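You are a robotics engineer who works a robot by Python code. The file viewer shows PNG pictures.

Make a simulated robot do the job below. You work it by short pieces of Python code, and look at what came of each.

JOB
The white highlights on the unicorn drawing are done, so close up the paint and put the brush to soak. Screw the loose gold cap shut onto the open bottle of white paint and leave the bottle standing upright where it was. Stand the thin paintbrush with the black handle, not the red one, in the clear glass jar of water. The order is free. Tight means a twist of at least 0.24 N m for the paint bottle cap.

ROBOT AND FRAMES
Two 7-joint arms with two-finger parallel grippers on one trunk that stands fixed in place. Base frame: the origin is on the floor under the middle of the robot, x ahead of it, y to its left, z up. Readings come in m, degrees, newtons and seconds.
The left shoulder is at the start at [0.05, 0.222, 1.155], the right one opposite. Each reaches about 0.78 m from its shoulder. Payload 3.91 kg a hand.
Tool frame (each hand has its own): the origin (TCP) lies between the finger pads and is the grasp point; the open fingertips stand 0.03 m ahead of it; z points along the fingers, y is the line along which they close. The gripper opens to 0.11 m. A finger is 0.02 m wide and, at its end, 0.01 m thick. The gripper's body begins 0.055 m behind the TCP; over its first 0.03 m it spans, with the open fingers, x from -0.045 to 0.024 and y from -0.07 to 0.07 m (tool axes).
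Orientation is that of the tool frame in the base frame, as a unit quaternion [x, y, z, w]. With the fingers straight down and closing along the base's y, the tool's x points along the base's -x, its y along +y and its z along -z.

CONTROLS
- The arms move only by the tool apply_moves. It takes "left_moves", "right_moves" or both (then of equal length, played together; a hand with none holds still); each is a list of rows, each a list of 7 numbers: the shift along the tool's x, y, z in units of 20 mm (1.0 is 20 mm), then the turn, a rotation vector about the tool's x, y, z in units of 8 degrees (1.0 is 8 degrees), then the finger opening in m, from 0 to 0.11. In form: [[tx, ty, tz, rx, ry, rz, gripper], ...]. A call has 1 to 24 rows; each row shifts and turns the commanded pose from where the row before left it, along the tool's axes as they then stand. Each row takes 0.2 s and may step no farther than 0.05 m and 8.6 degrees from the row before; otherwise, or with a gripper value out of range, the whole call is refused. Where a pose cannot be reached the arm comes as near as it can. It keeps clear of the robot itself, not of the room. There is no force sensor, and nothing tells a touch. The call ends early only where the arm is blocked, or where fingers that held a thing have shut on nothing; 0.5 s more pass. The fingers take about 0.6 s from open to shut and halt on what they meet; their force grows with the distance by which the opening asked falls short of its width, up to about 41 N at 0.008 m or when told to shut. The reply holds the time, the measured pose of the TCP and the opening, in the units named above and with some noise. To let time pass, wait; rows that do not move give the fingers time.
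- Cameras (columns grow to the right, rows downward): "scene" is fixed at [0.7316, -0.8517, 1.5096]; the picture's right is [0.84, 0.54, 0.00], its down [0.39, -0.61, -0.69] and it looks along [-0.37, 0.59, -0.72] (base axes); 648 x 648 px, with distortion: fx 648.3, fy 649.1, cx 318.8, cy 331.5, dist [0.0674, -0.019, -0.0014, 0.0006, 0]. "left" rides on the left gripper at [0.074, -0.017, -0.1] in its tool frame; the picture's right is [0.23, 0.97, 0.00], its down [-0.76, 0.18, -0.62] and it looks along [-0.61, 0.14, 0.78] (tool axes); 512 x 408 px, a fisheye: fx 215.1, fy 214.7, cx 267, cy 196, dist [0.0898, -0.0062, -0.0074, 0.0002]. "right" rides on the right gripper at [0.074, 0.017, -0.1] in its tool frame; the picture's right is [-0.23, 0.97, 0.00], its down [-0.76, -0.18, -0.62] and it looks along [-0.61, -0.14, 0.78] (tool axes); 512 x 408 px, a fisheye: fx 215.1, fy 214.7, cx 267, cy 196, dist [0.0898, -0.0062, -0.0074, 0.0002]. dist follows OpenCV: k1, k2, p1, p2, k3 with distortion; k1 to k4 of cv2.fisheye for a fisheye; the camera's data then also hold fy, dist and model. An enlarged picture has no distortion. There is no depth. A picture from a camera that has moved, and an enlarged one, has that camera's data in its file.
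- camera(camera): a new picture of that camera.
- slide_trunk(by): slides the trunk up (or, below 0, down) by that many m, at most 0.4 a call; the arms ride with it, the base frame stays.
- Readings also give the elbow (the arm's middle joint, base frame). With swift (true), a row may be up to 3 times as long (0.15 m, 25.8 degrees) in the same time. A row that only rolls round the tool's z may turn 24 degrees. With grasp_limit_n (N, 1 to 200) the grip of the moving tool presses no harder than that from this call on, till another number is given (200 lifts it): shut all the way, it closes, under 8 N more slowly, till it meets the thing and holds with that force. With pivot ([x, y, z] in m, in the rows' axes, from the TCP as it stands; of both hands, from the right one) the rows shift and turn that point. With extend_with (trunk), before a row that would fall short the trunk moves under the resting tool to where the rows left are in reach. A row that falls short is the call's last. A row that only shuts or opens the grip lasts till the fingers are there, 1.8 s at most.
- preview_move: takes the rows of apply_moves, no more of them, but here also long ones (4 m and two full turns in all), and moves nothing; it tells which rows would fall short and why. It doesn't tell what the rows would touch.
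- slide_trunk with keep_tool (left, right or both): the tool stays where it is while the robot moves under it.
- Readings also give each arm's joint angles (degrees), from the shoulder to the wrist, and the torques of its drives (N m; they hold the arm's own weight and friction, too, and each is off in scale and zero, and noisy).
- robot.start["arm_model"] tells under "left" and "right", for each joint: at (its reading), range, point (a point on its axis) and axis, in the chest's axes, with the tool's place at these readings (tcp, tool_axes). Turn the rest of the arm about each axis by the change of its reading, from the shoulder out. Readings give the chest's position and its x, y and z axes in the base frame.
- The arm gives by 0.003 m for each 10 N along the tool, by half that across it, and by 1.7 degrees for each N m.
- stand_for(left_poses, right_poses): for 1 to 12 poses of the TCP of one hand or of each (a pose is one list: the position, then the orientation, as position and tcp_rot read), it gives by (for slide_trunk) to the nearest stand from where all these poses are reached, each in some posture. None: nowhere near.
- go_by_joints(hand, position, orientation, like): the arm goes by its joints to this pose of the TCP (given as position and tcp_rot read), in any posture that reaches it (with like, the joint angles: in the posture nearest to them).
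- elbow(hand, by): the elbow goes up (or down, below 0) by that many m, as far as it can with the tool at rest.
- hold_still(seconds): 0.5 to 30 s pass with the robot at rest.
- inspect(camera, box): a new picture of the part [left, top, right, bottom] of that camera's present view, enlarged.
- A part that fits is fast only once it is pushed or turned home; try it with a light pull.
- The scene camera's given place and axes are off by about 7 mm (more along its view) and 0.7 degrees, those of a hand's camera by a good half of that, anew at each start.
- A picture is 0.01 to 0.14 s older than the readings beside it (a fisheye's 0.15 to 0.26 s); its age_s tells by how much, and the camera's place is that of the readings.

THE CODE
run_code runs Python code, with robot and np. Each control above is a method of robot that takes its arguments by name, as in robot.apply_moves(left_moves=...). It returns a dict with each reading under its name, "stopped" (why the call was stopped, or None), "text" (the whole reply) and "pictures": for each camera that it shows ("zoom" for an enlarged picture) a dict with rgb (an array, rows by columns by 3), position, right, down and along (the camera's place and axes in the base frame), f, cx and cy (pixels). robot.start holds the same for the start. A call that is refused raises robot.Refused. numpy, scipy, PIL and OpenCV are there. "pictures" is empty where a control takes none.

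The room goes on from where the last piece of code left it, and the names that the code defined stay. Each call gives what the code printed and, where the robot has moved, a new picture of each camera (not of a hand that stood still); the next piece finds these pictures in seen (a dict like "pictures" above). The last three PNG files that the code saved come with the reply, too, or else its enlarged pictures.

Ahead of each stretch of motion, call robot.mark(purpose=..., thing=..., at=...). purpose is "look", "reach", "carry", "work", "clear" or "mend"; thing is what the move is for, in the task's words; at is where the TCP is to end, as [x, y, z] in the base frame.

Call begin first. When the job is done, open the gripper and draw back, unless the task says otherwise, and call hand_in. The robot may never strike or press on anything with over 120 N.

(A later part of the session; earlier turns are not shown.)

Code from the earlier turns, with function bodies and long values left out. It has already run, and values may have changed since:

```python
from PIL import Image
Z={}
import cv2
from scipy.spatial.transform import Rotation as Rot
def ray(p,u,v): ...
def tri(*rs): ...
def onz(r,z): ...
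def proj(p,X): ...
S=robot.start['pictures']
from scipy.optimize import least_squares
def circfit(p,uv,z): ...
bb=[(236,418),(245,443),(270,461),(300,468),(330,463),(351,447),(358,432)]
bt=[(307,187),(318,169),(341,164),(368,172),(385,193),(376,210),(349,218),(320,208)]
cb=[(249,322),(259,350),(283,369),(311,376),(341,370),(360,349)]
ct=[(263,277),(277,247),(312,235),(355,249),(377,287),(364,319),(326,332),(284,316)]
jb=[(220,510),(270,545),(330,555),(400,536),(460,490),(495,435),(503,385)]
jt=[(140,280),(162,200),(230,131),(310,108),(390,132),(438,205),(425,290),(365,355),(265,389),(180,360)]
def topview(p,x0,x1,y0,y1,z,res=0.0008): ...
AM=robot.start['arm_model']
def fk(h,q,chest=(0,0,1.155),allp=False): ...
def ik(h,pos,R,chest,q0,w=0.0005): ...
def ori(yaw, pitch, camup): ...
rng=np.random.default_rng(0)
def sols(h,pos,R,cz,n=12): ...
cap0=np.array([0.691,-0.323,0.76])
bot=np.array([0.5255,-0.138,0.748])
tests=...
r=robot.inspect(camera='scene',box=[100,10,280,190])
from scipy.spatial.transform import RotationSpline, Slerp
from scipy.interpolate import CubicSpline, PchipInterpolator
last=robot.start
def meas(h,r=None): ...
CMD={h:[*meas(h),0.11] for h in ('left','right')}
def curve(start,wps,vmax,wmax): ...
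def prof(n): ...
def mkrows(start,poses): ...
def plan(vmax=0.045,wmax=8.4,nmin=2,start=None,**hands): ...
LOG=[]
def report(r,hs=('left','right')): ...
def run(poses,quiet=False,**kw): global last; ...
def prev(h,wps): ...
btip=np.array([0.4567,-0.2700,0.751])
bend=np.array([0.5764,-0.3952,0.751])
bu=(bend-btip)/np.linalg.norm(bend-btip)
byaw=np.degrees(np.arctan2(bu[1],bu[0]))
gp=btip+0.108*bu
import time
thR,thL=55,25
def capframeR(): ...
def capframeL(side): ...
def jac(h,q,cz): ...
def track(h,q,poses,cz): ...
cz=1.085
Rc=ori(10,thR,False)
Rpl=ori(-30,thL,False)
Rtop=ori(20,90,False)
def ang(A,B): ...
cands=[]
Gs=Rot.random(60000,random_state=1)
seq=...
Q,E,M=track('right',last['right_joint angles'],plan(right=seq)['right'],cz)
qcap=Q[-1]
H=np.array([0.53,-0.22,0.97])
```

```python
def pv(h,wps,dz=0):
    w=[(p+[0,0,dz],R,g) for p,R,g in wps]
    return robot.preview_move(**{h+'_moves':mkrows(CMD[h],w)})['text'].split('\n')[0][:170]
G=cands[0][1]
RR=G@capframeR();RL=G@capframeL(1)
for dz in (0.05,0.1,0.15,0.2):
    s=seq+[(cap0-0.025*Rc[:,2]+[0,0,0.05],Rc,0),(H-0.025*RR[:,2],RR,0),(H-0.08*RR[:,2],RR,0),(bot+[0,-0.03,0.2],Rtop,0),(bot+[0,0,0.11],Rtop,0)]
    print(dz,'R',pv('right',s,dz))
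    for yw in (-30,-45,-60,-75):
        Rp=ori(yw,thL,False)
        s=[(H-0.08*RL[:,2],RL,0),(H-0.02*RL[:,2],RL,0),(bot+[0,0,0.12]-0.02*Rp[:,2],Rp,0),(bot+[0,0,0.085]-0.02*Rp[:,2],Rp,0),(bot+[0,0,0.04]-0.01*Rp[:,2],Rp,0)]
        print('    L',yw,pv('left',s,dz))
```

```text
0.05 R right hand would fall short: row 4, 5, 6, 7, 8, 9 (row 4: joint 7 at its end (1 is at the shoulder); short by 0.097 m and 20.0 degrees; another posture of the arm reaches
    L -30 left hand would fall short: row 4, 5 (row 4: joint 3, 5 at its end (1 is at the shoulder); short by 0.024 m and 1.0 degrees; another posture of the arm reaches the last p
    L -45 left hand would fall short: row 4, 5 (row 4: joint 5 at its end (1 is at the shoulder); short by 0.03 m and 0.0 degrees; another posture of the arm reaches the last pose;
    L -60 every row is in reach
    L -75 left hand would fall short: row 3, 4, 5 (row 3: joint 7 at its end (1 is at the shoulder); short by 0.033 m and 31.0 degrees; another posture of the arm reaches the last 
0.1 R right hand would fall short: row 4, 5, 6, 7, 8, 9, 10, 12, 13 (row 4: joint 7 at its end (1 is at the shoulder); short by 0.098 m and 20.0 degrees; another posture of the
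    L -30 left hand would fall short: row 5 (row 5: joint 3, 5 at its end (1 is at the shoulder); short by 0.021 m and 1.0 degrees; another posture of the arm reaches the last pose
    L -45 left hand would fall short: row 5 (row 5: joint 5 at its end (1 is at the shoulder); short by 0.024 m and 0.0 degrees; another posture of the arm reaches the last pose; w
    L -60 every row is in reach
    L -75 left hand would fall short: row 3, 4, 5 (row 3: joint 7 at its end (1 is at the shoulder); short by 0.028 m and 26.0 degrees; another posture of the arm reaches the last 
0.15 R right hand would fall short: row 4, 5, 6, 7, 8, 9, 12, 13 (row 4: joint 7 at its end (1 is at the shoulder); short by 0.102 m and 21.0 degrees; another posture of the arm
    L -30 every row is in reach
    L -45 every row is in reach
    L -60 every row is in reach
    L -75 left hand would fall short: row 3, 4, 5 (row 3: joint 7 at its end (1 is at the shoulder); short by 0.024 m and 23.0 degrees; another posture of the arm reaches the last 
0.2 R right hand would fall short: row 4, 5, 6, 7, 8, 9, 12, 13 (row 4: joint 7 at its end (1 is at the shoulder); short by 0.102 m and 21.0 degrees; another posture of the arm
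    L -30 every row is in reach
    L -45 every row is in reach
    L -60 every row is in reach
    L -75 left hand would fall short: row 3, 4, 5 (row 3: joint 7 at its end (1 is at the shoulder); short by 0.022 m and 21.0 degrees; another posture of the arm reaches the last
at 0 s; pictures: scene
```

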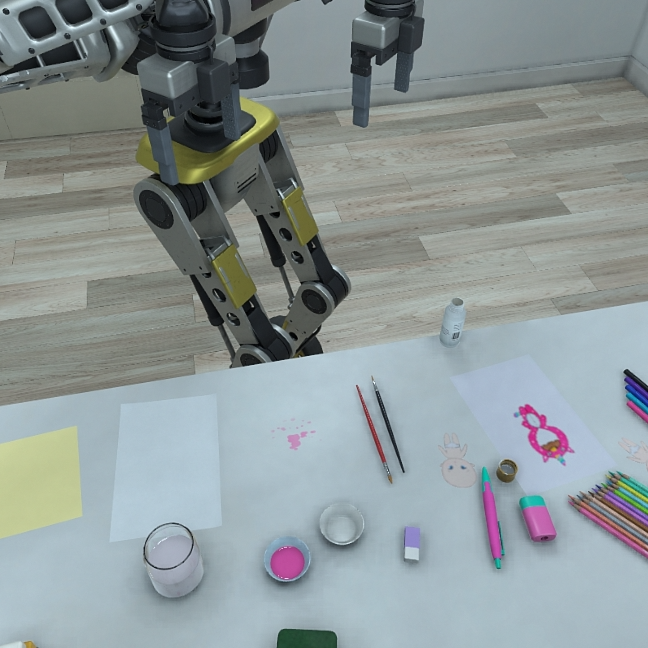

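```python
t0=time.time()
for dz in (0.1,0.15):
  for yw in (-20,-10,0,8):
    for th in (55,62):
        thR=th;Rc=ori(yw,thR,False);RR=G@capframeR()
        s=[(cap0-0.1*Rc[:,2],Rc,0.04),(cap0-0.025*Rc[:,2],Rc,0.04),(cap0-0.025*Rc[:,2]+[0,0,0.05],Rc,0),(H-0.025*RR[:,2],RR,0),(H-0.08*RR[:,2],RR,0),(bot+[0,-0.03,0.2],Rtop,0),(bot+[0,0,0.11],Rtop,0)]
        print(dz,yw,th,pv('right',s,dz))
print(time.time()-t0)
```

```text
0.1 -20 55 every row is in reach
0.1 -20 62 right hand would fall short: row 6, 7 (row 6: joint 3, 5 at its end (1 is at the shoulder); short by 0.087 m and 77.0 degrees; another posture of the arm reaches the last
0.1 -10 55 every row is in reach
0.1 -10 62 right hand would fall short: row 6, 7 (row 6: joint 5 at its end (1 is at the shoulder); short by 0.096 m and 83.0 degrees; another posture of the arm reaches the last po
0.1 0 55 every row is in reach
0.1 0 62 right hand would fall short: row 6, 7 (row 6: joint 5 at its end (1 is at the shoulder); short by 0.095 m and 82.0 degrees; another posture of the arm reaches the last po
0.1 8 55 every row is in reach
0.1 8 62 right hand would fall short: row 2, 3, 4, 5 (row 2: joint 7 at its end (1 is at the shoulder); short by 0.027 m and 0.0 degrees; another posture of the arm reaches the la
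0.15 -20 55 every row is in reach
0.15 -20 62 every row is in reach
0.15 -10 55 every row is in reach
0.15 -10 62 every row is in reach
0.15 0 55 every row is in reach
0.15 0 62 every row is in reach
0.15 8 55 every row is in reach
0.15 8 62 right hand would fall short: row 2, 3, 6, 7 (row 2: joint 7 at its end (1 is at the shoulder); short by 0.02 m and 0.0 degrees; another posture of the arm reaches the las
12.381789207458496
at 0 s; pictures: scene
```

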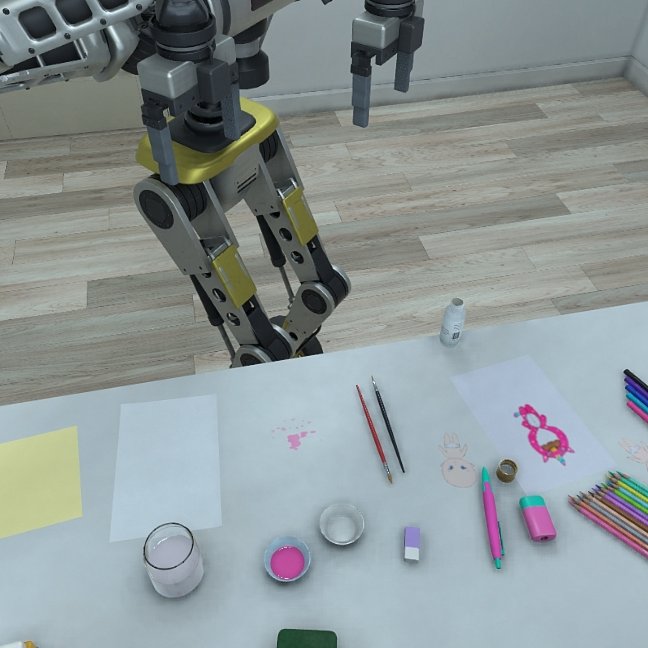

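```python
thR=55;Rc=ori(-3,thR,False)
robot.mark(purpose='reach',thing='gold cap',at=[float(x) for x in cap0-0.027*Rc[:,2]])
last=robot.slide_trunk(by=-0.14)
for h in CMD: CMD[h]=[*meas(h),0.11]
report(last)
def zoom(cam,X,half,name=None,save=False):
    full=robot.camera(camera=cam)['pictures'][cam]
    u,v=proj(full,X)[0];Hh,W=full['rgb'].shape[:2]
    u=np.clip(u,half,W-half);v=np.clip(v,half,Hh-half)
    p=robot.inspect(camera=cam,box=[int(u-half),int(v-half),int(u-half)+2*half,int(v-half)+2*half])['pictures']['zoom']
    p['cam']=cam;p['hands']={h:meas(h) for h in ('left','right')}
    if name: Z[name]=p
    if save: Image.fromarray(p['rgb']).save(name+'.png')
    return p
zoom('right',[0.56,-0.33,0.75],75,'r2',1);zoom('left',[0.53,-0.22,0.77],75,'l2',1)
```

```text
t 2.3 stopped None chest [-0.0, 0.001, 1.0159]
left [ 0.3361 -0.0605  0.9474] err [0. 0. 0.] rot err [0. 0. 0.] open 0.1099 
   q [108.7, 4.8, -85.7, 96.4, -70.8, 93.4, -87.0] tau [7.09, 1.12, 7.01, -1.77, -0.07, -0.1, -0.05] elbow [0.3323, 0.2269, 1.114]
right [ 0.2321 -0.3303  0.9676] err [0. 0. 0.] rot err [0. 0. 0.] open 0.1096 
   q [43.6, 100.5, -10.4, 136.5, -59.3, 106.4, -133.9] tau [2.57, 8.09, 2.76, -2.5, -0.11, -0.07, -0.06] elbow [0.0285, -0.5151, 1.0665]
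at 2 s; pictures: scene, right, left, r2.png, l2.png
```

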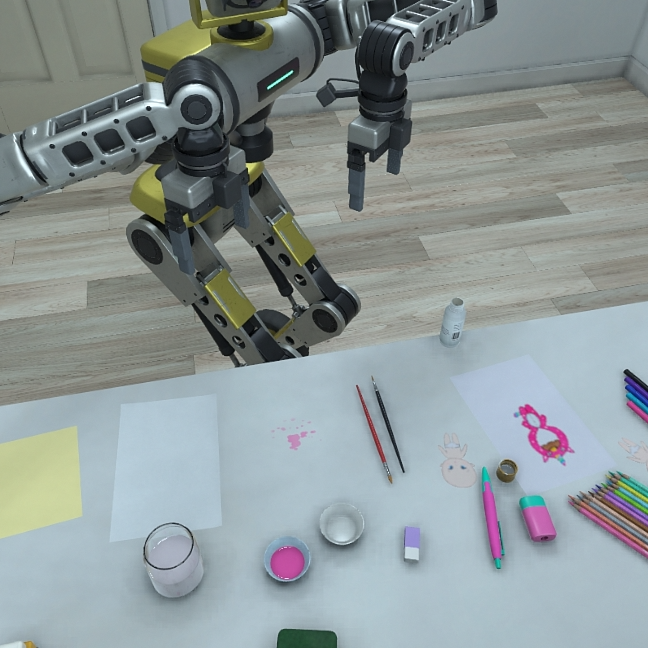

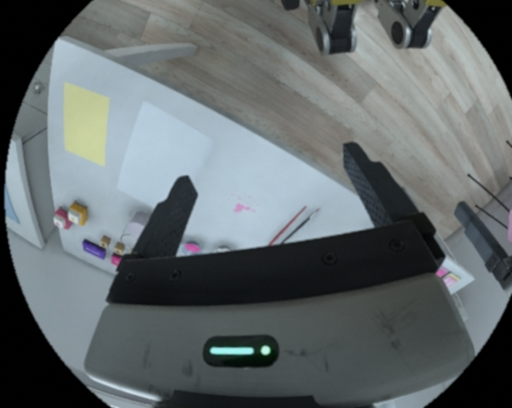

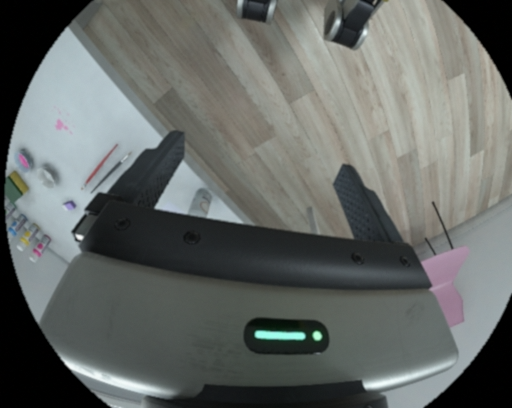

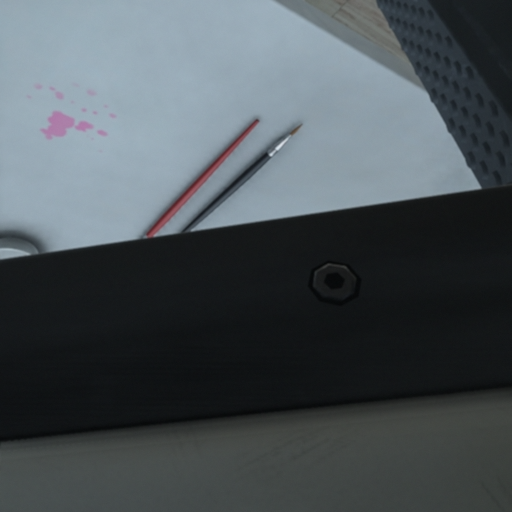

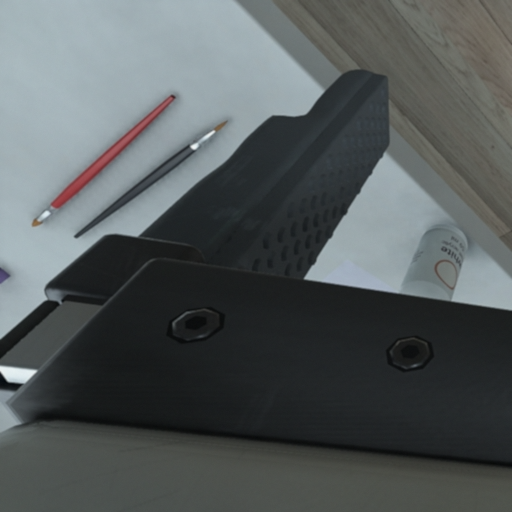

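```python
def tipc(h,op=None,pose=None):
    p,R=pose or meas(h);op=op or last[h+'_opening']
    return np.array([p+R@[sx*0.01,sy*op/2,0.03] for sy in (-1,1) for sx in (-1,1)])
def over(p,X,col=(255,0,0)):
    im=p['rgb'].copy()
    for i,(u,v) in enumerate(proj(p,X)):
        if abs(u)<5000 and abs(v)<5000:
            cv2.circle(im,(int(round(u)),int(round(v))),2,col,-1);cv2.putText(im,str(i),(int(u)+4,int(v)),0,0.4,col)
    return im
ims=[]
for h in ('left','right'):
    T=tipc(h);p=zoom('scene',T.mean(0),54,'s_'+h+'2');ims.append(over(p,T))
Image.fromarray(np.hstack(ims)).save('a.png')
for h in ('left','right'):
    T=tipc(h);ims=[]
    for k in (0,1):
        p=zoom(h,T[2*k:2*k+2].mean(0),40,'f_%s%d'%(h,k));ims.append(over(p,T))
    Image.fromarray(np.hstack(ims)).save(h+'.png')
for i in range(3):
    r=robot.camera(camera='left');print(r.keys(),r['pictures']['left']['position'],r['pictures']['left']['along'])
```

```text
dict_keys(['stopped', 'text', 'taken', 'pictures']) [ 0.261  -0.0779  1.0469] [ 0.6081  0.1427 -0.7809]
dict_keys(['stopped', 'text', 'taken', 'pictures']) [ 0.261  -0.0779  1.0469] [ 0.6081  0.1427 -0.7809]
dict_keys(['stopped', 'text', 'taken', 'pictures']) [ 0.261  -0.0779  1.0469] [ 0.6081  0.1427 -0.7809]
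at 2 s; pictures: a.png, left.png, right.png
```

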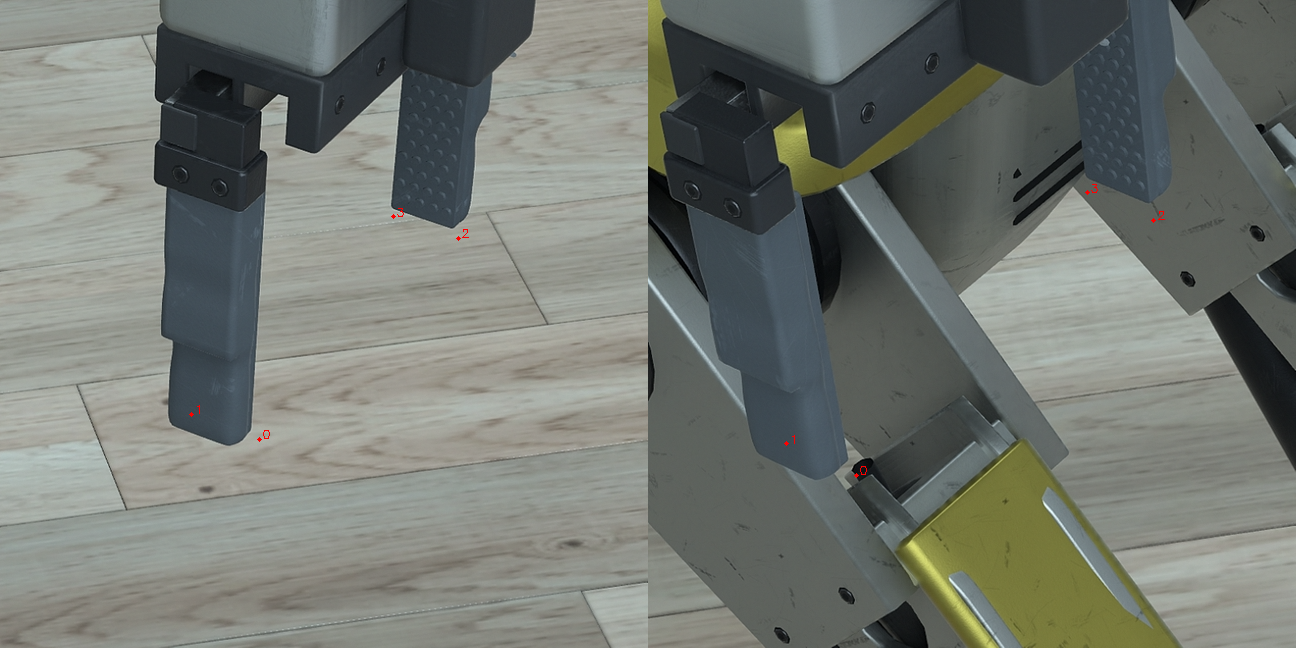

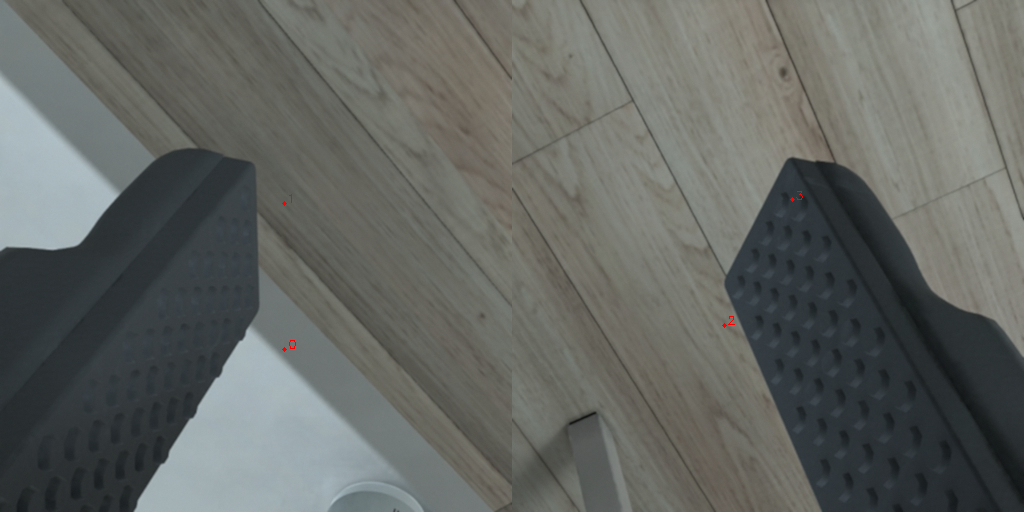

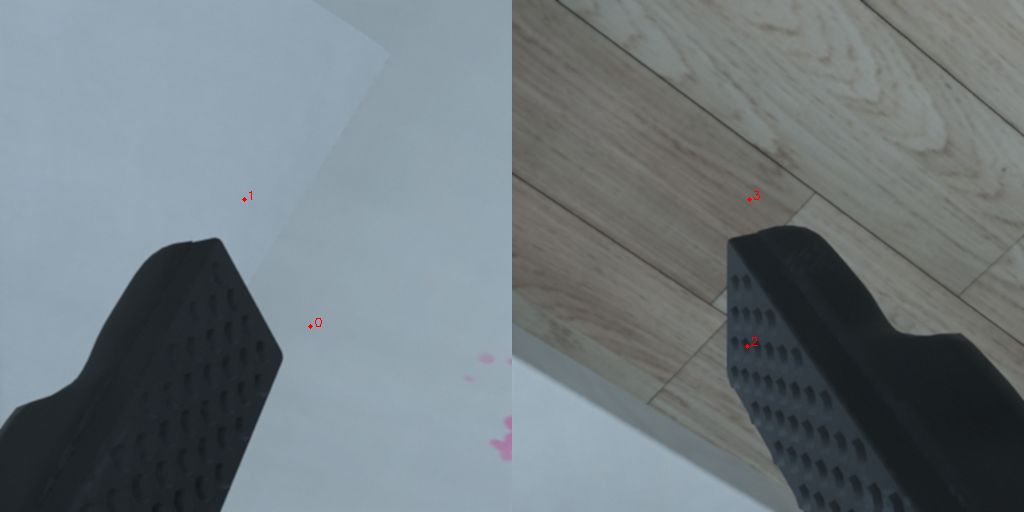

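```python
pre=cap0-0.095*Rc[:,2]
wp=[(np.array([0.52,-0.322,0.915]),ori(-3,64,False),0.055),(pre,Rc,0.036)]
print(pv('right',wp+[(cap0-0.027*Rc[:,2],Rc,0.036)]))
run(plan(right=wp))
T=tipc('right')
a=zoom('right',cap0,60,'r3');b=zoom('right',T.mean(0),45,'r3f');c=zoom('scene',T.mean(0),54,'s3')
Image.fromarray(np.hstack([a['rgb'],over(b,T)])).save('a.png');Image.fromarray(over(c,T)).save('b.png')
```

```text
right hand would fall short: row 3 (row 3: joint 1, 2 at its end (1 is at the shoulder); short by 0.043 m and 0.0 degrees; another posture of the arm reaches the last pos
rows 12
t 5.5 stopped None chest [-0.0009, 0.0002, 1.0154]
right [ 0.6349 -0.3179  0.8372] err [-0.0017  0.0022 -0.0006] rot err [-0.06  0.09  0.14] open 0.0351 
   q [-61.4, 145.0, 32.8, 76.2, -78.5, 30.9, -139.4] tau [11.01, 2.24, 3.45, -3.45, -0.22, -0.32, -0.02] elbow [0.2761, -0.3859, 1.1208]
at 5 s; pictures: scene, right, a.png, b.png
```

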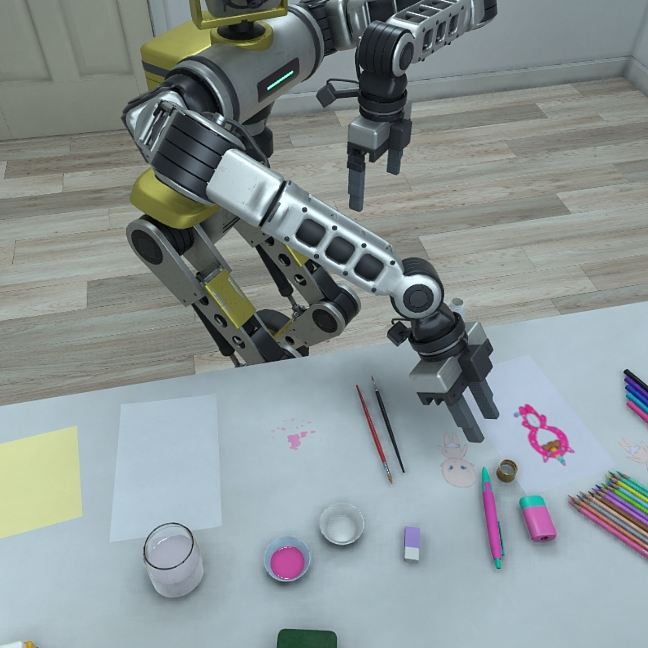

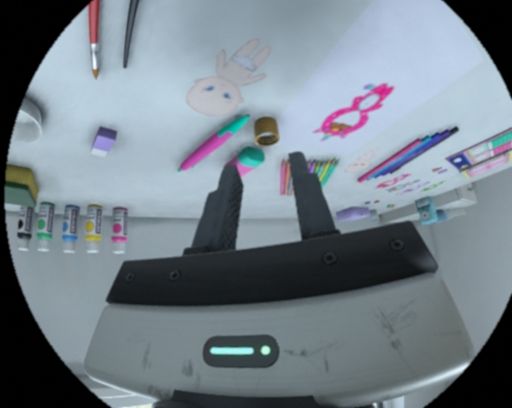

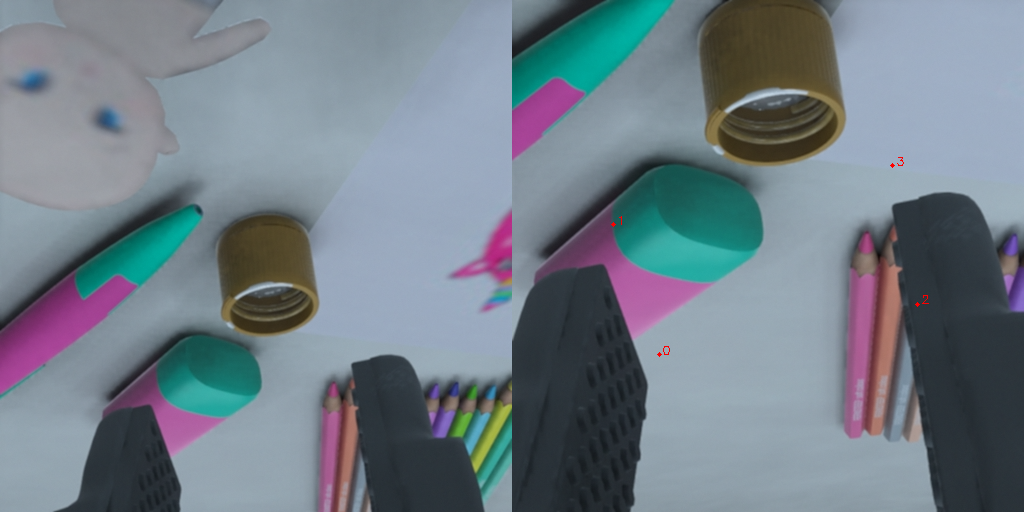

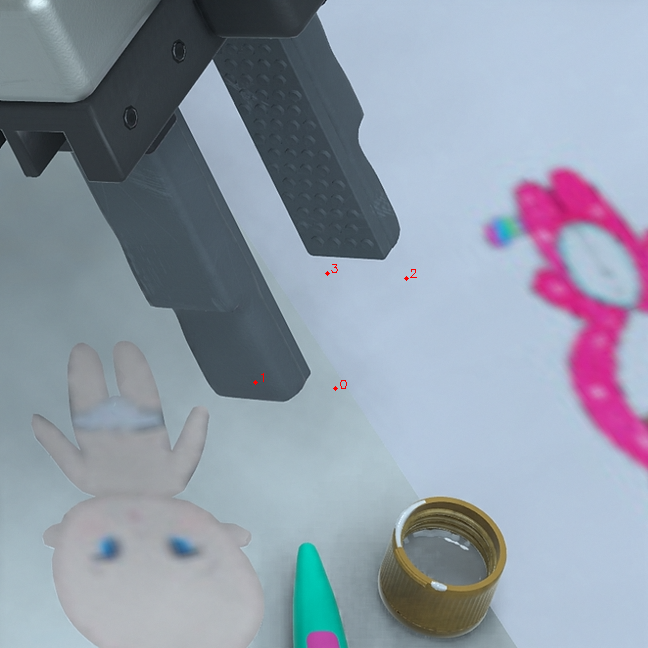

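```python
def pv(h,wps,dz=0,n=230):
    w=[(p+[0,0,dz],R,g) for p,R,g in wps]
    return robot.preview_move(**{h+'_moves':mkrows(CMD[h],w)})['text'].split('\n')[0].replace('(1 is at the shoulder)','').replace('hand would fall short','')[:n]
Z['r3full']=dict(seen['right'],cam='right',hands={h:meas(h) for h in CMD})
jar=np.array([0.409,-0.6585,0.748])
RR=G@capframeR()
def bseq(yw,pt,bp=90):
    Rb=ori(byaw,bp,False);Rj=ori(yw,pt,False);d=np.array([np.cos(np.radians(yw)),np.sin(np.radians(yw)),0])
    pj=jar+0.03*d+[0,0,0.1]-0.028*Rj[:,2]
    return [(gp+[0,0,0.08],Rb,0.02),(gp+[0,0,0.028],Rb,0.02),(gp+[0,0,0.1],ori(byaw,bp-10,False),0.02),(pj+[0,0,0.09],Rj,0.02),(pj,Rj,0.02),(pj-0.04*Rj[:,2]+[0,0,0.03],Rj,0.02)]
for dz in (0,0.04,0.08):
    print(dz,pv('right',bseq(-25,30)[:3],dz))
for dz in (0,0.05):
  for yw in (-45,-35,-25,-15):
    for pt in (25,35):
        print(dz,yw,pt,pv('right',bseq(yw,pt)+[(pre,Rc,0.036),(cap0-0.027*Rc[:,2],Rc,0.036)],dz,130))
```

```text
0 every row is in reach
0.04 every row is in reach
0.08 every row is in reach
0 -45 25 every row is in reach
0 -45 35 every row is in reach
0 -35 25 every row is in reach
0 -35 35 every row is in reach
0 -25 25 every row is in reach
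0 -25 35 every row is in reach
0 -15 25 right : row 4, 5, 6 (row 4: joint 7 at its end ; short by 0.02 m and 4.0 degrees; another posture of the arm reaches the last pose
0 -15 35 right : row 4, 5, 6 (row 4: joint 7 at its end ; short by 0.025 m and 4.0 degrees; another posture of the arm reaches the last pos
0.05 -45 25 every row is in reach
0.05 -45 35 every row is in reach
0.05 -35 25 every row is in reach
0.05 -35 35 every row is in reach
0.05 -25 25 every row is in reach
0.05 -25 35 every row is in reach
0.05 -15 25 right : row 4, 5, 6 (row 4: joint 7 at its end ; short by 0.021 m and 4.0 degrees; another posture of the arm reaches the last pos
0.05 -15 35 right : row 4, 5, 6, 7 (row 4: joint 7 at its end ; short by 0.03 m and 5.0 degrees; another posture of the arm reaches the last p
at 5 s; pictures: scene
```

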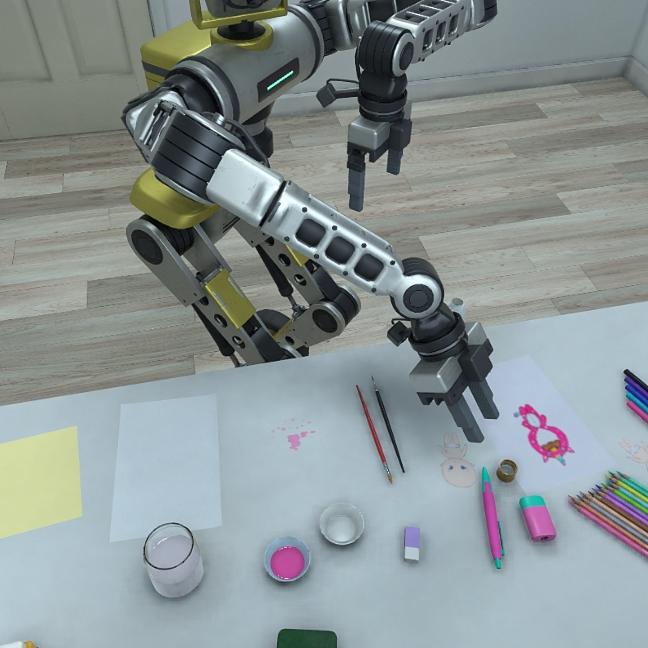

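```python
a=zoom('right',[0.57,-0.405,0.75],45,'r3b');b=zoom('right',[0.78,-0.3,0.75],45,'r3p');c=zoom('scene',[0.78,-0.3,0.75],54,'s3p')
Image.fromarray(np.hstack([a['rgb'],b['rgb']])).save('a.png');Image.fromarray(c['rgb']).save('b.png')
```

```text
at 5 s; pictures: a.png, b.png
```

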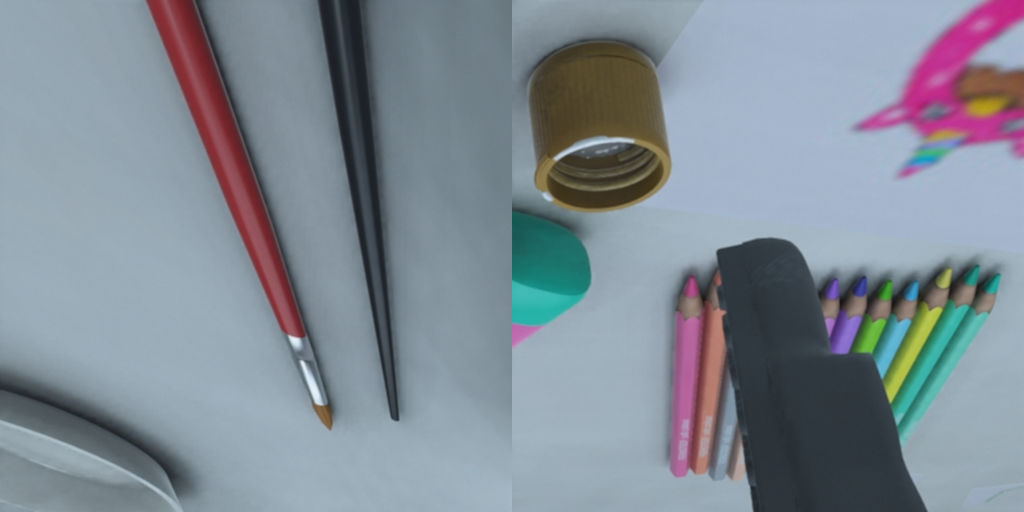

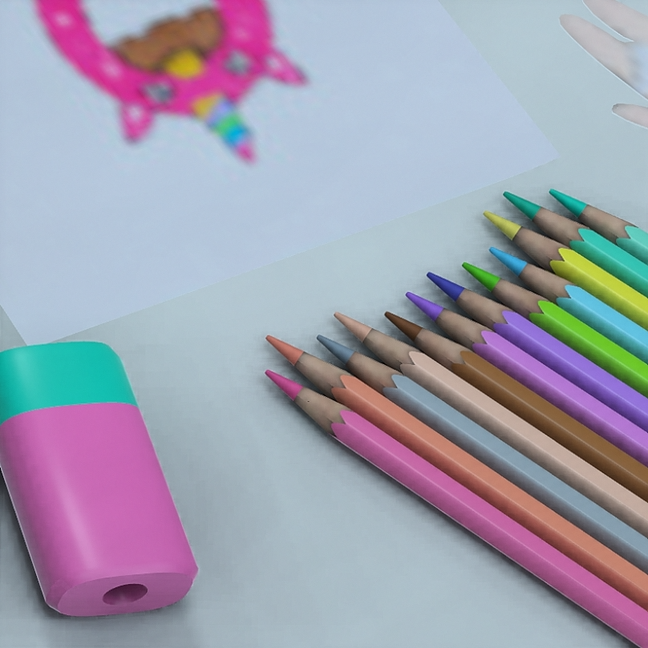

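```python
h0={h:meas(h,robot.start) for h in CMD}
for n in ('brush','bottle','cap','jar','Lg','Rg'): Z[n].update(cam='scene',hands=h0)
Z['r1'].update(cam='right',hands=h0);Z['l1'].update(cam='left',hands=h0);Z['S0']=dict(S['scene'],cam='scene',hands=h0)
OBS={'blk_tip':[('brush',257.5,49),('r1',431,175),('l1',331.5,199.5),('r2',302,124),('l2',229,120)],
'blk_end':[('brush',418,535),('r1',344.5,270),('l1',225,280.5),('l2',76,236),('r3b',395,419)],
'red_end':[('brush',184,101),('r1',405,171.5),('l1',300,181.5),('r2',258,119),('l2',175,96)],
'red_tip':[('brush',359,592),('r1',325,271),('l1',198,272.5),('l2',31,226),('r3b',331,430)],
'stain':[('S0',293.5,440),('r1',282,176),('l1',136,119),('r2',58,124)],
'bottle_top':[('bottle',346,190),('l1',448,327)],
'cap_top':[('cap',320,283),('r1',413.5,329.5),('r3',271,308),('r3p',91,174)],
'paper':[('S0',216,395),('r1',242,44),('f_right0',390,54)],
'paper2':[('S0',110,541),('r1',24,132)],
'eye1':[('r3',33,79),('s3',107,547)],'eye2':[('r3',109,119),('s3',181,546)],
'pk':[('r3p',181,277),('s3p',266,372)],'ye':[('r3p',438,267),('s3p',484,213)],'te':[('r3p',487,274),('s3p',550,191)]}
FLAT=['stain','paper','paper2','eye1','eye2']
FOBS=[('s_left2','left',.11,{3:(391,207),2:(454,228),0:(251,430)}),('s_right2','right',.11,{3:(438,177),2:(503,204),0:(199,463)}),
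('Lg','left',.11,{3:(368,440),2:(426,457),0:(241,613)}),('Rg','right',.11,{3:(448,452),2:(490,465),0:(282,613)}),
('f_left0','left',.11,{1:(254,162),0:(259,309)}),('f_left1','left',.11,{3:(278,157),2:(212,285)}),
('f_right0','right',.11,{1:(219,238),0:(284,358)}),('f_right1','right',.11,{3:(216,239),2:(216,379)}),
('r3f','right',.0355,{1:(93,265),0:(135,386),3:(381,204)}),('s3','right',.0355,{3:(309,255),2:(385,260),0:(311,372)})]
CAMS=['scene','left','right']
def fixcam(p,c,d=None):
    A=np.stack([p['right'],p['down'],p['along']],1);o=np.array(p['position'])+A@c[:3];A=A@cv2.Rodrigues(c[3:6].copy())[0]
    if d is not None:
        D=cv2.Rodrigues(d[3:].copy())[0];t=p['hands'][p['cam']][0];o=t+d[:3]+D@(o-t);A=D@A
    return dict(p,position=o,right=A[:,0],down=A[:,1],along=A[:,2])
def BA(verbose=True):
    global CAL,PT,ZT,FG
    names=list(OBS);keys={}
    def key(n,h): return keys.setdefault((h,tuple(Z[n]['hands'][h][0])),len(keys))
    for v in OBS.values():
        for n,*_ in v:
            if Z[n]['cam']!='scene': key(n,Z[n]['cam'])
    for n,h,*_ in FOBS:
        key(n,h)
        if Z[n]['cam']!='scene': key(n,Z[n]['cam'])
    N=len(names);K=len(keys)
    x0=np.r_[np.zeros(18),0.748,np.zeros(3),np.concatenate([tri(*[ray(Z[n],u,v) for n,u,v in OBS[k]])[0] for k in names]),np.zeros(6*K)]
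    def f(x,lab=None):
        C=dict(zip(CAMS,x[:18].reshape(3,6)));P=x[22:22+3*N].reshape(-1,3);D=x[22+3*N:].reshape(-1,6);fg=x[19:22];r=[];cache={}
        def cam(n):
            if n not in cache: c=Z[n]['cam'];cache[n]=fixcam(Z[n],C[c],None if c=='scene' else D[key(n,c)])
            return cache[n]
        def sg(n): return 2.5 if Z[n]['f']>1000 else 1.0
        for k,X in zip(names,P):
            for n,u,v in OBS[k]:
                e=(proj(cam(n),X)[0]-[u,v])/sg(n);r.append(e)
                if lab is not None: lab.append((k,n,e))
        for n,h,op,d in FOBS:
            p,R=Z[n]['hands'][h];dd=D[key(n,h)];p=p+dd[:3];R=cv2.Rodrigues(dd[3:].copy())[0]@R
            for i,uv in d.items():
                e=(proj(cam(n),p+R@[(2*(i%2)-1)*(0.01+fg[0]),(2*(i//2)-1)*(op/2+fg[1]),0.03+fg[2]])[0]-uv)/sg(n);r.append(e)
                if lab is not None: lab.append((i,n,e))
        r.append(C['scene']/np.r_[.005,.005,.009,[.008]*3])
        for h in ('left','right'): r.append(C[h]/np.r_[[.004]*3,[.006]*3])
        r.append((D/np.r_[[.0006]*3,[.002]*3]).ravel());r.append(fg/[.001,.001,.0005])
        r.append([(P[names.index(k)][2]-x[18])/0.0003 for k in FLAT])
        return np.concatenate(r)
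    s=least_squares(f,x0,x_scale=0.001,loss='soft_l1',f_scale=2);x=s.x;lab=[];f(x,lab)
    CAL=dict(zip(CAMS,x[:18].reshape(3,6)));PT=dict(zip(names,x[22:22+3*N].reshape(-1,3)));ZT=x[18];FG=x[19:22]
    sd=np.sqrt(np.diag(np.linalg.inv(s.jac.T@s.jac)))
    print('rms',np.sqrt((s.fun**2).mean()),'ZT',ZT,sd[18],'FG',FG);print(CAL)
    print([(a,b,e.round(1)) for a,b,e in lab if np.abs(e).max()>1.5])
    if verbose:
        for i,k in enumerate(names): print(k,PT[k],sd[22+3*i:25+3*i])
def C_(p):
    p=Z[p] if isinstance(p,str) else p
    return fixcam(p,CAL[p['cam']])
BA()
```

```text
rms 0.7857701551517488 ZT 0.7399744915029989 0.0008792893249511379 FG [-0.0002  0.0007 -0.    ]
{'scene': array([ 0.0025, -0.0004, -0.0065, -0.0042, -0.0001, -0.0044]), 'left': array([ 0.001 ,  0.0042,  0.0021, -0.0033,  0.0021,  0.0087]), 'right': array([ 0.0009, -0.0037, -0.0023,  0.0032,  0.0067, -0.0018])}
[(1, 'f_right0', array([ 3.9, -0.3])), (0, 'f_right0', array([ 3.6, -0.3])), (3, 'f_right1', array([2. , 1.2])), (1, 'r3f', array([-4. , -0.5])), (0, 'r3f', array([-2.9,  0. ])), (3, 'r3f', array([-3.9,  0.3]))]
blk_tip [ 0.4595 -0.2667  0.7428] [0.0007 0.0007 0.001 ]
blk_end [ 0.5802 -0.3921  0.7417] [0.0007 0.0007 0.001 ]
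red_end [ 0.45   -0.2954  0.7413] [0.0007 0.0006 0.001 ]
red_tip [ 0.5753 -0.4171  0.7432] [0.0007 0.0007 0.001 ]
stain [ 0.4251 -0.4301  0.7401] [0.0009 0.0008 0.0009]
bottle_top [ 0.5279 -0.1321  0.8265] [0.0008 0.001  0.0012]
cap_top [ 0.6965 -0.3193  0.7597] [0.0009 0.0007 0.0009]
paper [ 0.2799 -0.425   0.74  ] [0.0008 0.0008 0.0009]
paper2 [ 0.3147 -0.6761  0.74  ] [0.0013 0.0013 0.0009]
eye1 [ 0.6298 -0.3485  0.7399] [0.0008 0.0006 0.0009]
eye2 [ 0.6441 -0.339   0.74  ] [0.0008 0.0006 0.0009]
pk [ 0.7789 -0.3135  0.7428] [0.001  0.0009 0.0012]
ye [ 0.8075 -0.2478  0.7426] [0.0011 0.001  0.0012]
te [ 0.8184 -0.2341  0.7428] [0.0011 0.0011 0.0012]
at 5 s; pictures: none, as the robot has not moved
```

```python
for n in ('r1','r2','f_right0','r3','r3f','r3b','l1','l2'):
    p=Z[n];t,R=p['hands'][p['cam']];print(n,R.T@(p['position']-t),R.T@p['along'],R.T@p['right'])
for r in (robot.start,last):
    for h in CMD:
        p,R=fk(h,r[h+'_joint angles'],(0,0,r['chest position'][2]));print(h,p,meas(h,r)[0],np.degrees(Rot.from_matrix(R.T@meas(h,r)[1]).as_rotvec()))
print(last['text'])
```

```text
r1 [ 0.0735  0.0168 -0.0999] [-0.6062 -0.1379  0.7833] [-0.2247  0.9744 -0.0022]
r2 [ 0.0743  0.0153 -0.1006] [-0.6079 -0.1378  0.7819] [-0.2232  0.9748 -0.0015]
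f_right0 [ 0.0743  0.0153 -0.1006] [-0.6079 -0.1378  0.7819] [-0.2232  0.9748 -0.0015]
r3 [ 0.0737  0.0175 -0.1006] [-0.6075 -0.1394  0.782 ] [-0.2254  0.9743 -0.0015]
r3f [ 0.0737  0.0175 -0.1006] [-0.6075 -0.1394  0.782 ] [-0.2254  0.9743 -0.0015]
r3b [ 0.0737  0.0175 -0.1006] [-0.6075 -0.1394  0.782 ] [-0.2254  0.9743 -0.0015]
l1 [ 0.0773 -0.0167 -0.0996] [-0.608   0.1433  0.7808] [ 0.2274  0.9739 -0.0018]
l2 [ 0.0753 -0.0174 -0.0993] [-0.6099  0.143   0.7794] [ 0.2282  0.9736 -0.0002]
left [ 0.3364 -0.0605  1.0873] [ 0.3382 -0.0605  1.0869] [ 0.0875  0.2112 -0.092 ]
right [ 0.2318 -0.3304  1.108 ] [ 0.2313 -0.3309  1.1075] [0.177  0.1511 0.0852]
left [ 0.3365 -0.0608  0.9472] [ 0.336  -0.0605  0.9469] [-0.012   0.2191 -0.0181]
right [ 0.6354 -0.3176  0.8371] [ 0.6349 -0.3179  0.8372] [0.151  0.0419 0.0795]
t: 5.5
left_position: [0.336, -0.0605, 0.9469]
left_tcp_rot: [-0.001, 1.0, -0.001, -0.001]
left_opening: 0.1099
left_joint angles: [108.8, 4.8, -85.7, 96.4, -70.8, 93.4, -87.0]
left_joint torques: [7.05, 1.87, 7.19, -2.66, 0.07, -0.02, -0.06]
left_elbow: [0.3323, 0.2269, 1.114]
right_position: [0.6349, -0.3179, 0.8372]
right_tcp_rot: [0.026, 0.954, -0.007, 0.3]
right_opening: 0.0351
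right_joint angles: [-61.4, 145.0, 32.8, 76.2, -78.5, 30.9, -139.4]
right_joint torques: [11.01, 2.24, 3.45, -3.45, -0.22, -0.32, -0.02]
right_elbow: [0.2761, -0.3859, 1.1208]
right joints allow a turn about the tool's z of: [310.0, -30.0]
trunk travel left (down, up): [-0.257, 0.225]
chest position: [-0.0009, 0.0002, 1.0154]
chest axes: [[1.0, 0.0, 0.0], [0.0, 1.0, 0.0], [0.0, 0.0, 1.0]]
at 5 s; pictures: none, as the robot has not moved
```

```python
def camT(p):
    A=np.stack([p['right'],p['down'],p['along']],1);return np.array(p['position']),Rot.from_matrix(A).as_matrix()
MS={'left':[],'right':[]}
def addmount(h,p,r):
    o,A=camT(p)
    for t,R in (meas(h,r),fk(h,r[h+'_joint angles'],(0,0,r['chest position'][2]))):
        MS[h].append((t,R,o,A))
for h in CMD:
    addmount(h,S[h],robot.start);addmount(h,robot.camera(camera=h)['pictures'][h],last)
for h,n in (('right','r2'),('left','l2')): MS[h].append((*Z[n]['hands'][h],*camT(Z[n])))
MT={}
for h in CMD:
    Rm=Rot.from_matrix([A.T@R for t,R,o,A in MS[h]]).mean().as_matrix();tm=np.array([A.T@(t-o) for t,R,o,A in MS[h]]);MT[h]=(tm.mean(0),Rm);print(h,tm.std(0))
def hp(h,p=None):
    o,A=camT(p or robot.camera(camera=h)['pictures'][h]);return o+A@MT[h][0],A@MT[h][1]
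sets={0:{'left':hp('left',Z['l1']),'right':hp('right',Z['r1'])},1:{'left':hp('left',Z['l2']),'right':hp('right',Z['r2'])},2:{h:hp(h) for h in CMD}}
for n in Z:
    Z[n]['hands']=sets[0 if n in ('brush','bottle','cap','jar','Lg','Rg','r1','l1','S0') else 2 if n[1]=='3' else 1]
def zoom(cam,X,half,name=None,save=False):
    full=dict(robot.camera(camera=cam)['pictures'][cam],cam=cam)
    u,v=proj(C_(full),X)[0];Hh,W=full['rgb'].shape[:2]
    u=np.clip(u,half,W-half);v=np.clip(v,half,Hh-half)
    p=robot.inspect(camera=cam,box=[int(u-half),int(v-half),int(u-half)+2*half,int(v-half)+2*half])['pictures']['zoom']
    p['cam']=cam;p['hands']={h:hp(h) for h in CMD}
    if name: Z[name]=p
    if save: Image.fromarray(p['rgb']).save(name+'.png')
    return p
def report(r,hs=('left','right')):
    print('t',r['t'],'stopped',r['stopped'],'chest',r['chest position'])
    for h in hs:
        p,R=hp(h)
        print(h,p,'read',meas(h,r)[0],'err',p-CMD[h][0],'rot err',np.degrees(Rot.from_matrix(CMD[h][1].T@R).as_rotvec()).round(2),'open',r[h+'_opening'],'\n   q',r[h+'_joint angles'],'tau',r[h+'_joint torques'],'elbow',r[h+'_elbow'])
report(last)
for h in CMD: CMD[h][:2]=hp(h)
def BA(verbose=True):
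    global CAL,PT,ZT,FG
    names=list(OBS);N=len(names)
    x0=np.r_[np.zeros(18),0.74,np.zeros(3),np.concatenate([tri(*[ray(Z[n],u,v) for n,u,v in OBS[k]])[0] for k in names])]
    def f(x,lab=None):
        C=dict(zip(CAMS,x[:18].reshape(3,6)));P=x[22:].reshape(-1,3);fg=x[19:22];r=[];cache={}
        def cam(n):
            if n not in cache: cache[n]=fixcam(Z[n],C[Z[n]['cam']])
            return cache[n]
        def sg(n): return 2.0 if Z[n]['f']>1000 else 1.0
        for k,X in zip(names,P):
            for n,u,v in OBS[k]:
                e=(proj(cam(n),X)[0]-[u,v])/sg(n);r.append(e)
                if lab is not None: lab.append((k,n,e))
        for n,h,op,d in FOBS:
            p,R=Z[n]['hands'][h]
            for i,uv in d.items():
                e=(proj(cam(n),p+R@[(2*(i%2)-1)*(0.01+fg[0]),(2*(i//2)-1)*(op/2+fg[1]),0.03+fg[2]])[0]-uv)/sg(n);r.append(e)
                if lab is not None: lab.append((i,n,e))
        r.append(C['scene']/np.r_[.005,.005,.009,[.008]*3])
        for h in ('left','right'): r.append(C[h]/np.r_[[.004]*3,[.006]*3])
        r.append(fg/[.001,.001,.0005]);r.append([(P[names.index(k)][2]-x[18])/0.0003 for k in FLAT])
        return np.concatenate(r)
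    s=least_squares(f,x0,x_scale=0.001,loss='soft_l1',f_scale=2);x=s.x;lab=[];f(x,lab)
    CAL=dict(zip(CAMS,x[:18].reshape(3,6)));PT=dict(zip(names,x[22:].reshape(-1,3)));ZT=x[18];FG=x[19:22]
    sd=np.sqrt(np.diag(np.linalg.inv(s.jac.T@s.jac)))
    print('rms',np.sqrt((s.fun**2).mean()),'ZT',ZT,sd[18],'FG',FG);print(CAL)
    print([(a,b,e.round(1)) for a,b,e in lab if np.abs(e).max()>1.5])
    if verbose:
        for i,k in enumerate(names): print(k,PT[k],sd[22+3*i:25+3*i])
BA()
print('bottle',circfit(C_('bottle'),bb,ZT+0.001),circfit(C_('bottle'),bt,PT['bottle_top'][2]))
print('cap',circfit(C_('cap'),cb,ZT+0.001),circfit(C_('cap'),ct,PT['cap_top'][2]))
print('jar',circfit(C_('jar'),jb,ZT+0.001),[circfit(C_('jar'),jt,z)[0] for z in (0.805,0.81,0.815)])
```

```text
left [0.0005 0.0006 0.0005]
right [0.0007 0.0004 0.0005]
t 5.5 stopped None chest [-0.0009, 0.0002, 1.0154]
left [ 0.3366 -0.0608  0.947 ] read [ 0.336  -0.0605  0.9469] err [ 0.0005 -0.0003 -0.0004] rot err [ 0.   -0.15  0.01] open 0.1099 
   q [108.8, 4.8, -85.7, 96.4, -70.8, 93.4, -87.0] tau [7.05, 1.87, 7.19, -2.66, 0.07, -0.02, -0.06] elbow [0.3323, 0.2269, 1.114]
right [ 0.635  -0.3171  0.8377] read [ 0.6349 -0.3179  0.8372] err [-0.0016  0.003  -0.0001] rot err [-0.09  0.01  0.15] open 0.0351 
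   q [-61.4, 145.0, 32.8, 76.2, -78.5, 30.9, -139.4] tau [11.01, 2.24, 3.45, -3.45, -0.22, -0.32, -0.02] elbow [0.2761, -0.3859, 1.1208]
rms 0.5926274804535763 ZT 0.7404656322932626 0.0005880459146218985 FG [-0.0003  0.0007  0.0002]
{'scene': array([ 0.0019, -0.0025, -0.0075, -0.0067,  0.0005, -0.0062]), 'left': array([ 0.0006,  0.0047,  0.0024, -0.0029,  0.0014,  0.0082]), 'right': array([ 0.0006, -0.0041, -0.0018, -0.0001,  0.0068, -0.0034])}
[('blk_tip', 'r2', array([ 1.5, -0.6])), ('blk_tip', 'l2', array([-1.7,  0.7])), ('red_end', 'r2', array([ 1.6, -0.3])), ('cap_top', 'r1', array([-0.5,  1.5])), (3, 's_right2', array([-1.5,  0.3])), (2, 's_right2', array([-1.8,  0.2]))]
blk_tip [ 0.46   -0.2673  0.7432] [0.0005 0.0005 0.0009]
blk_end [ 0.5809 -0.3922  0.7421] [0.0005 0.0004 0.0007]
red_end [ 0.4506 -0.2959  0.7416] [0.0005 0.0005 0.0008]
red_tip [ 0.5761 -0.4172  0.7435] [0.0004 0.0005 0.0007]
stain [ 0.4259 -0.4309  0.7405] [0.0007 0.0007 0.0007]
bottle_top [ 0.5282 -0.1327  0.8274] [0.0006 0.0008 0.001 ]
cap_top [ 0.6969 -0.3196  0.7602] [0.0005 0.0002 0.0005]
paper [ 0.2806 -0.4259  0.7405] [0.0006 0.0006 0.0007]
paper2 [ 0.3158 -0.6767  0.7404] [0.001  0.001  0.0007]
eye1 [ 0.6304 -0.3488  0.7404] [0.0004 0.0003 0.0006]
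eye2 [ 0.6446 -0.3393  0.7405] [0.0005 0.0003 0.0006]
pk [ 0.7795 -0.3136  0.7437] [0.0006 0.0005 0.0007]
ye [ 0.8081 -0.2479  0.7436] [0.0006 0.0005 0.0007]
te [ 0.8191 -0.2342  0.7438] [0.0007 0.0005 0.0007]
bottle (array([ 0.5291, -0.1338,  0.0163]), np.float64(0.0002802164284979175)) (array([ 0.5283, -0.1327,  0.0098]), np.float64(0.0001434379022503384))
cap (array([ 0.6974, -0.3193,  0.0125]), np.float64(0.00021212361733021629)) (array([ 0.697 , -0.3195,  0.0125]), np.float64(0.0004794228833051896))
jar (array([ 0.4131, -0.6614,  0.0315]), np.float64(0.00026650213706005954)) [array([ 0.4106, -0.6602,  0.0281]), array([ 0.4129, -0.6615,  0.0279]), array([ 0.4152, -0.6629,  0.0277])]
at 5 s; pictures: none, as the robot has not moved
```

```python
btip=PT['blk_tip'].copy();bend=PT['blk_end'].copy();bu=(bend-btip)*[1,1,0];BL=np.linalg.norm(bu);bu/=BL
byaw=np.degrees(np.arctan2(bu[1],bu[0]));bn=np.array([-bu[1],bu[0],0])
gp=btip+0.106*bu+0.001*bn;gp[2]=ZT
Rb=ori(byaw,90,False)
def go(check=True,kw={},**a):
    P=plan(**a)
    if check:
        for h,v in P.items():
            t=pv(h,v if len(v)<=24 else v[::-2][::-1])
            if 'every row' not in t: print('NOT RUN',t);return None
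    return run(P,**kw)
robot.mark(purpose='reach',thing='thin paintbrush with the black handle',at=[float(x) for x in gp+[0,0,0.031]])
r=go(right=[(gp+[0.01,0.003,0.085],ori(byaw+4,87,False),0.016),(gp+[0,0,0.05],Rb,0.015)])
if r:
    T=tipc('right',pose=hp('right'))
    a=zoom('right',gp+[0,0,0.008],55,'r4');c=zoom('scene',gp+[0,0,0.01],54,'s4')
    X=np.vstack([T,[btip+s*(bend-btip) for s in (0.4,0.5,0.6,0.7,0.8,1)]])
    Image.fromarray(over(C_(a),X)).save('a.png');Image.fromarray(over(C_(c),X)).save('b.png')
```

```text
rows 9
t 7.6 stopped None chest [-0.0009, 0.0002, 1.0154]
right [ 0.5359 -0.3447  0.7884] read [ 0.5345 -0.3452  0.7884] err [ 0.0014 -0.002  -0.0021] rot err [ 0.26 -0.21 -0.04] open 0.0159 
   q [-64.5, 144.0, 31.8, 70.4, -52.3, 61.5, -120.5] tau [10.36, 2.18, 2.86, -3.19, -0.11, -0.06, -0.02] elbow [0.281, -0.3867, 1.1066]
at 8 s; pictures: scene, right, a.png, b.png
```

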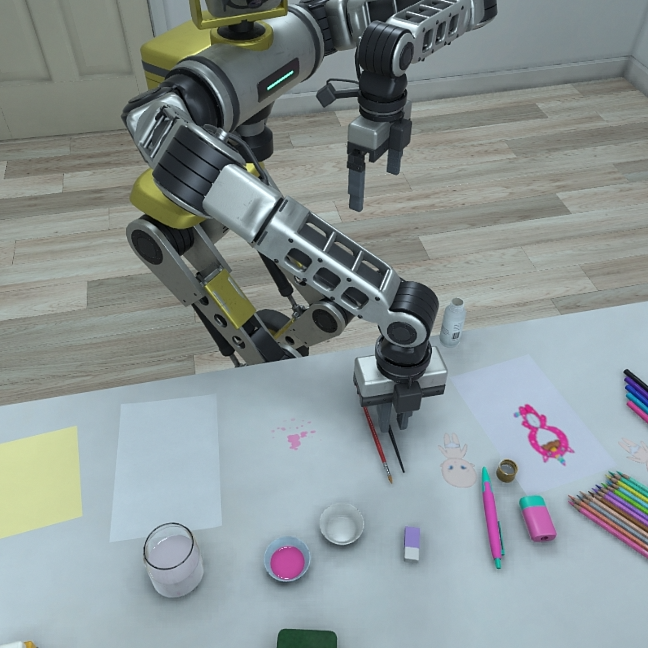

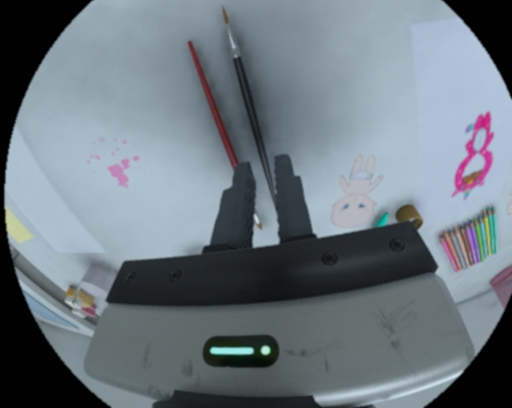

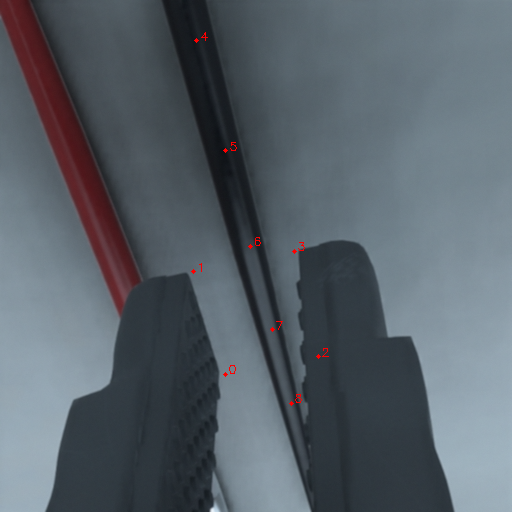

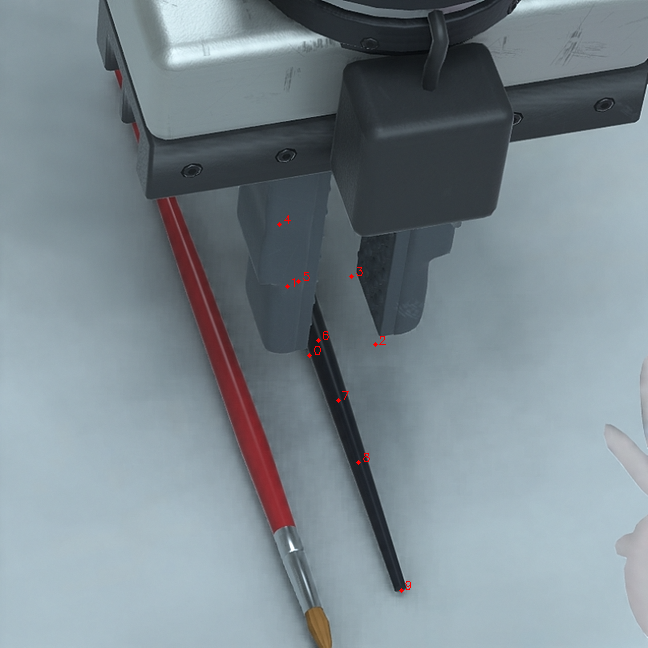

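```python
print(hp('right')[0],Z['r4']['hands']['right'][0],fk('right',last['right_joint angles'],(0,0,1.0155))[0])
T=tipc('right',pose=hp('right'))
a=zoom('right',(btip+PT['red_end'])/2,45,'r4a');b=zoom('right',PT['eye1'],45,'r4b');d=zoom('right',PT['stain'],45,'r4c');c=zoom('scene',gp+[0,0,0.01],54,'s4');e=zoom('scene',PT['stain'],54,'s4c')
X=np.array(list(PT.values()))
Image.fromarray(np.hstack([over(C_(k),X) for k in (a,b,d)])).save('a.png');Image.fromarray(np.hstack([over(C_(c),T),e['rgb']])).save('b.png')
```

```text
[ 0.5359 -0.3447  0.7884] [ 0.5359 -0.3447  0.7884] [ 0.535  -0.3448  0.789 ]
at 8 s; pictures: a.png, b.png
```

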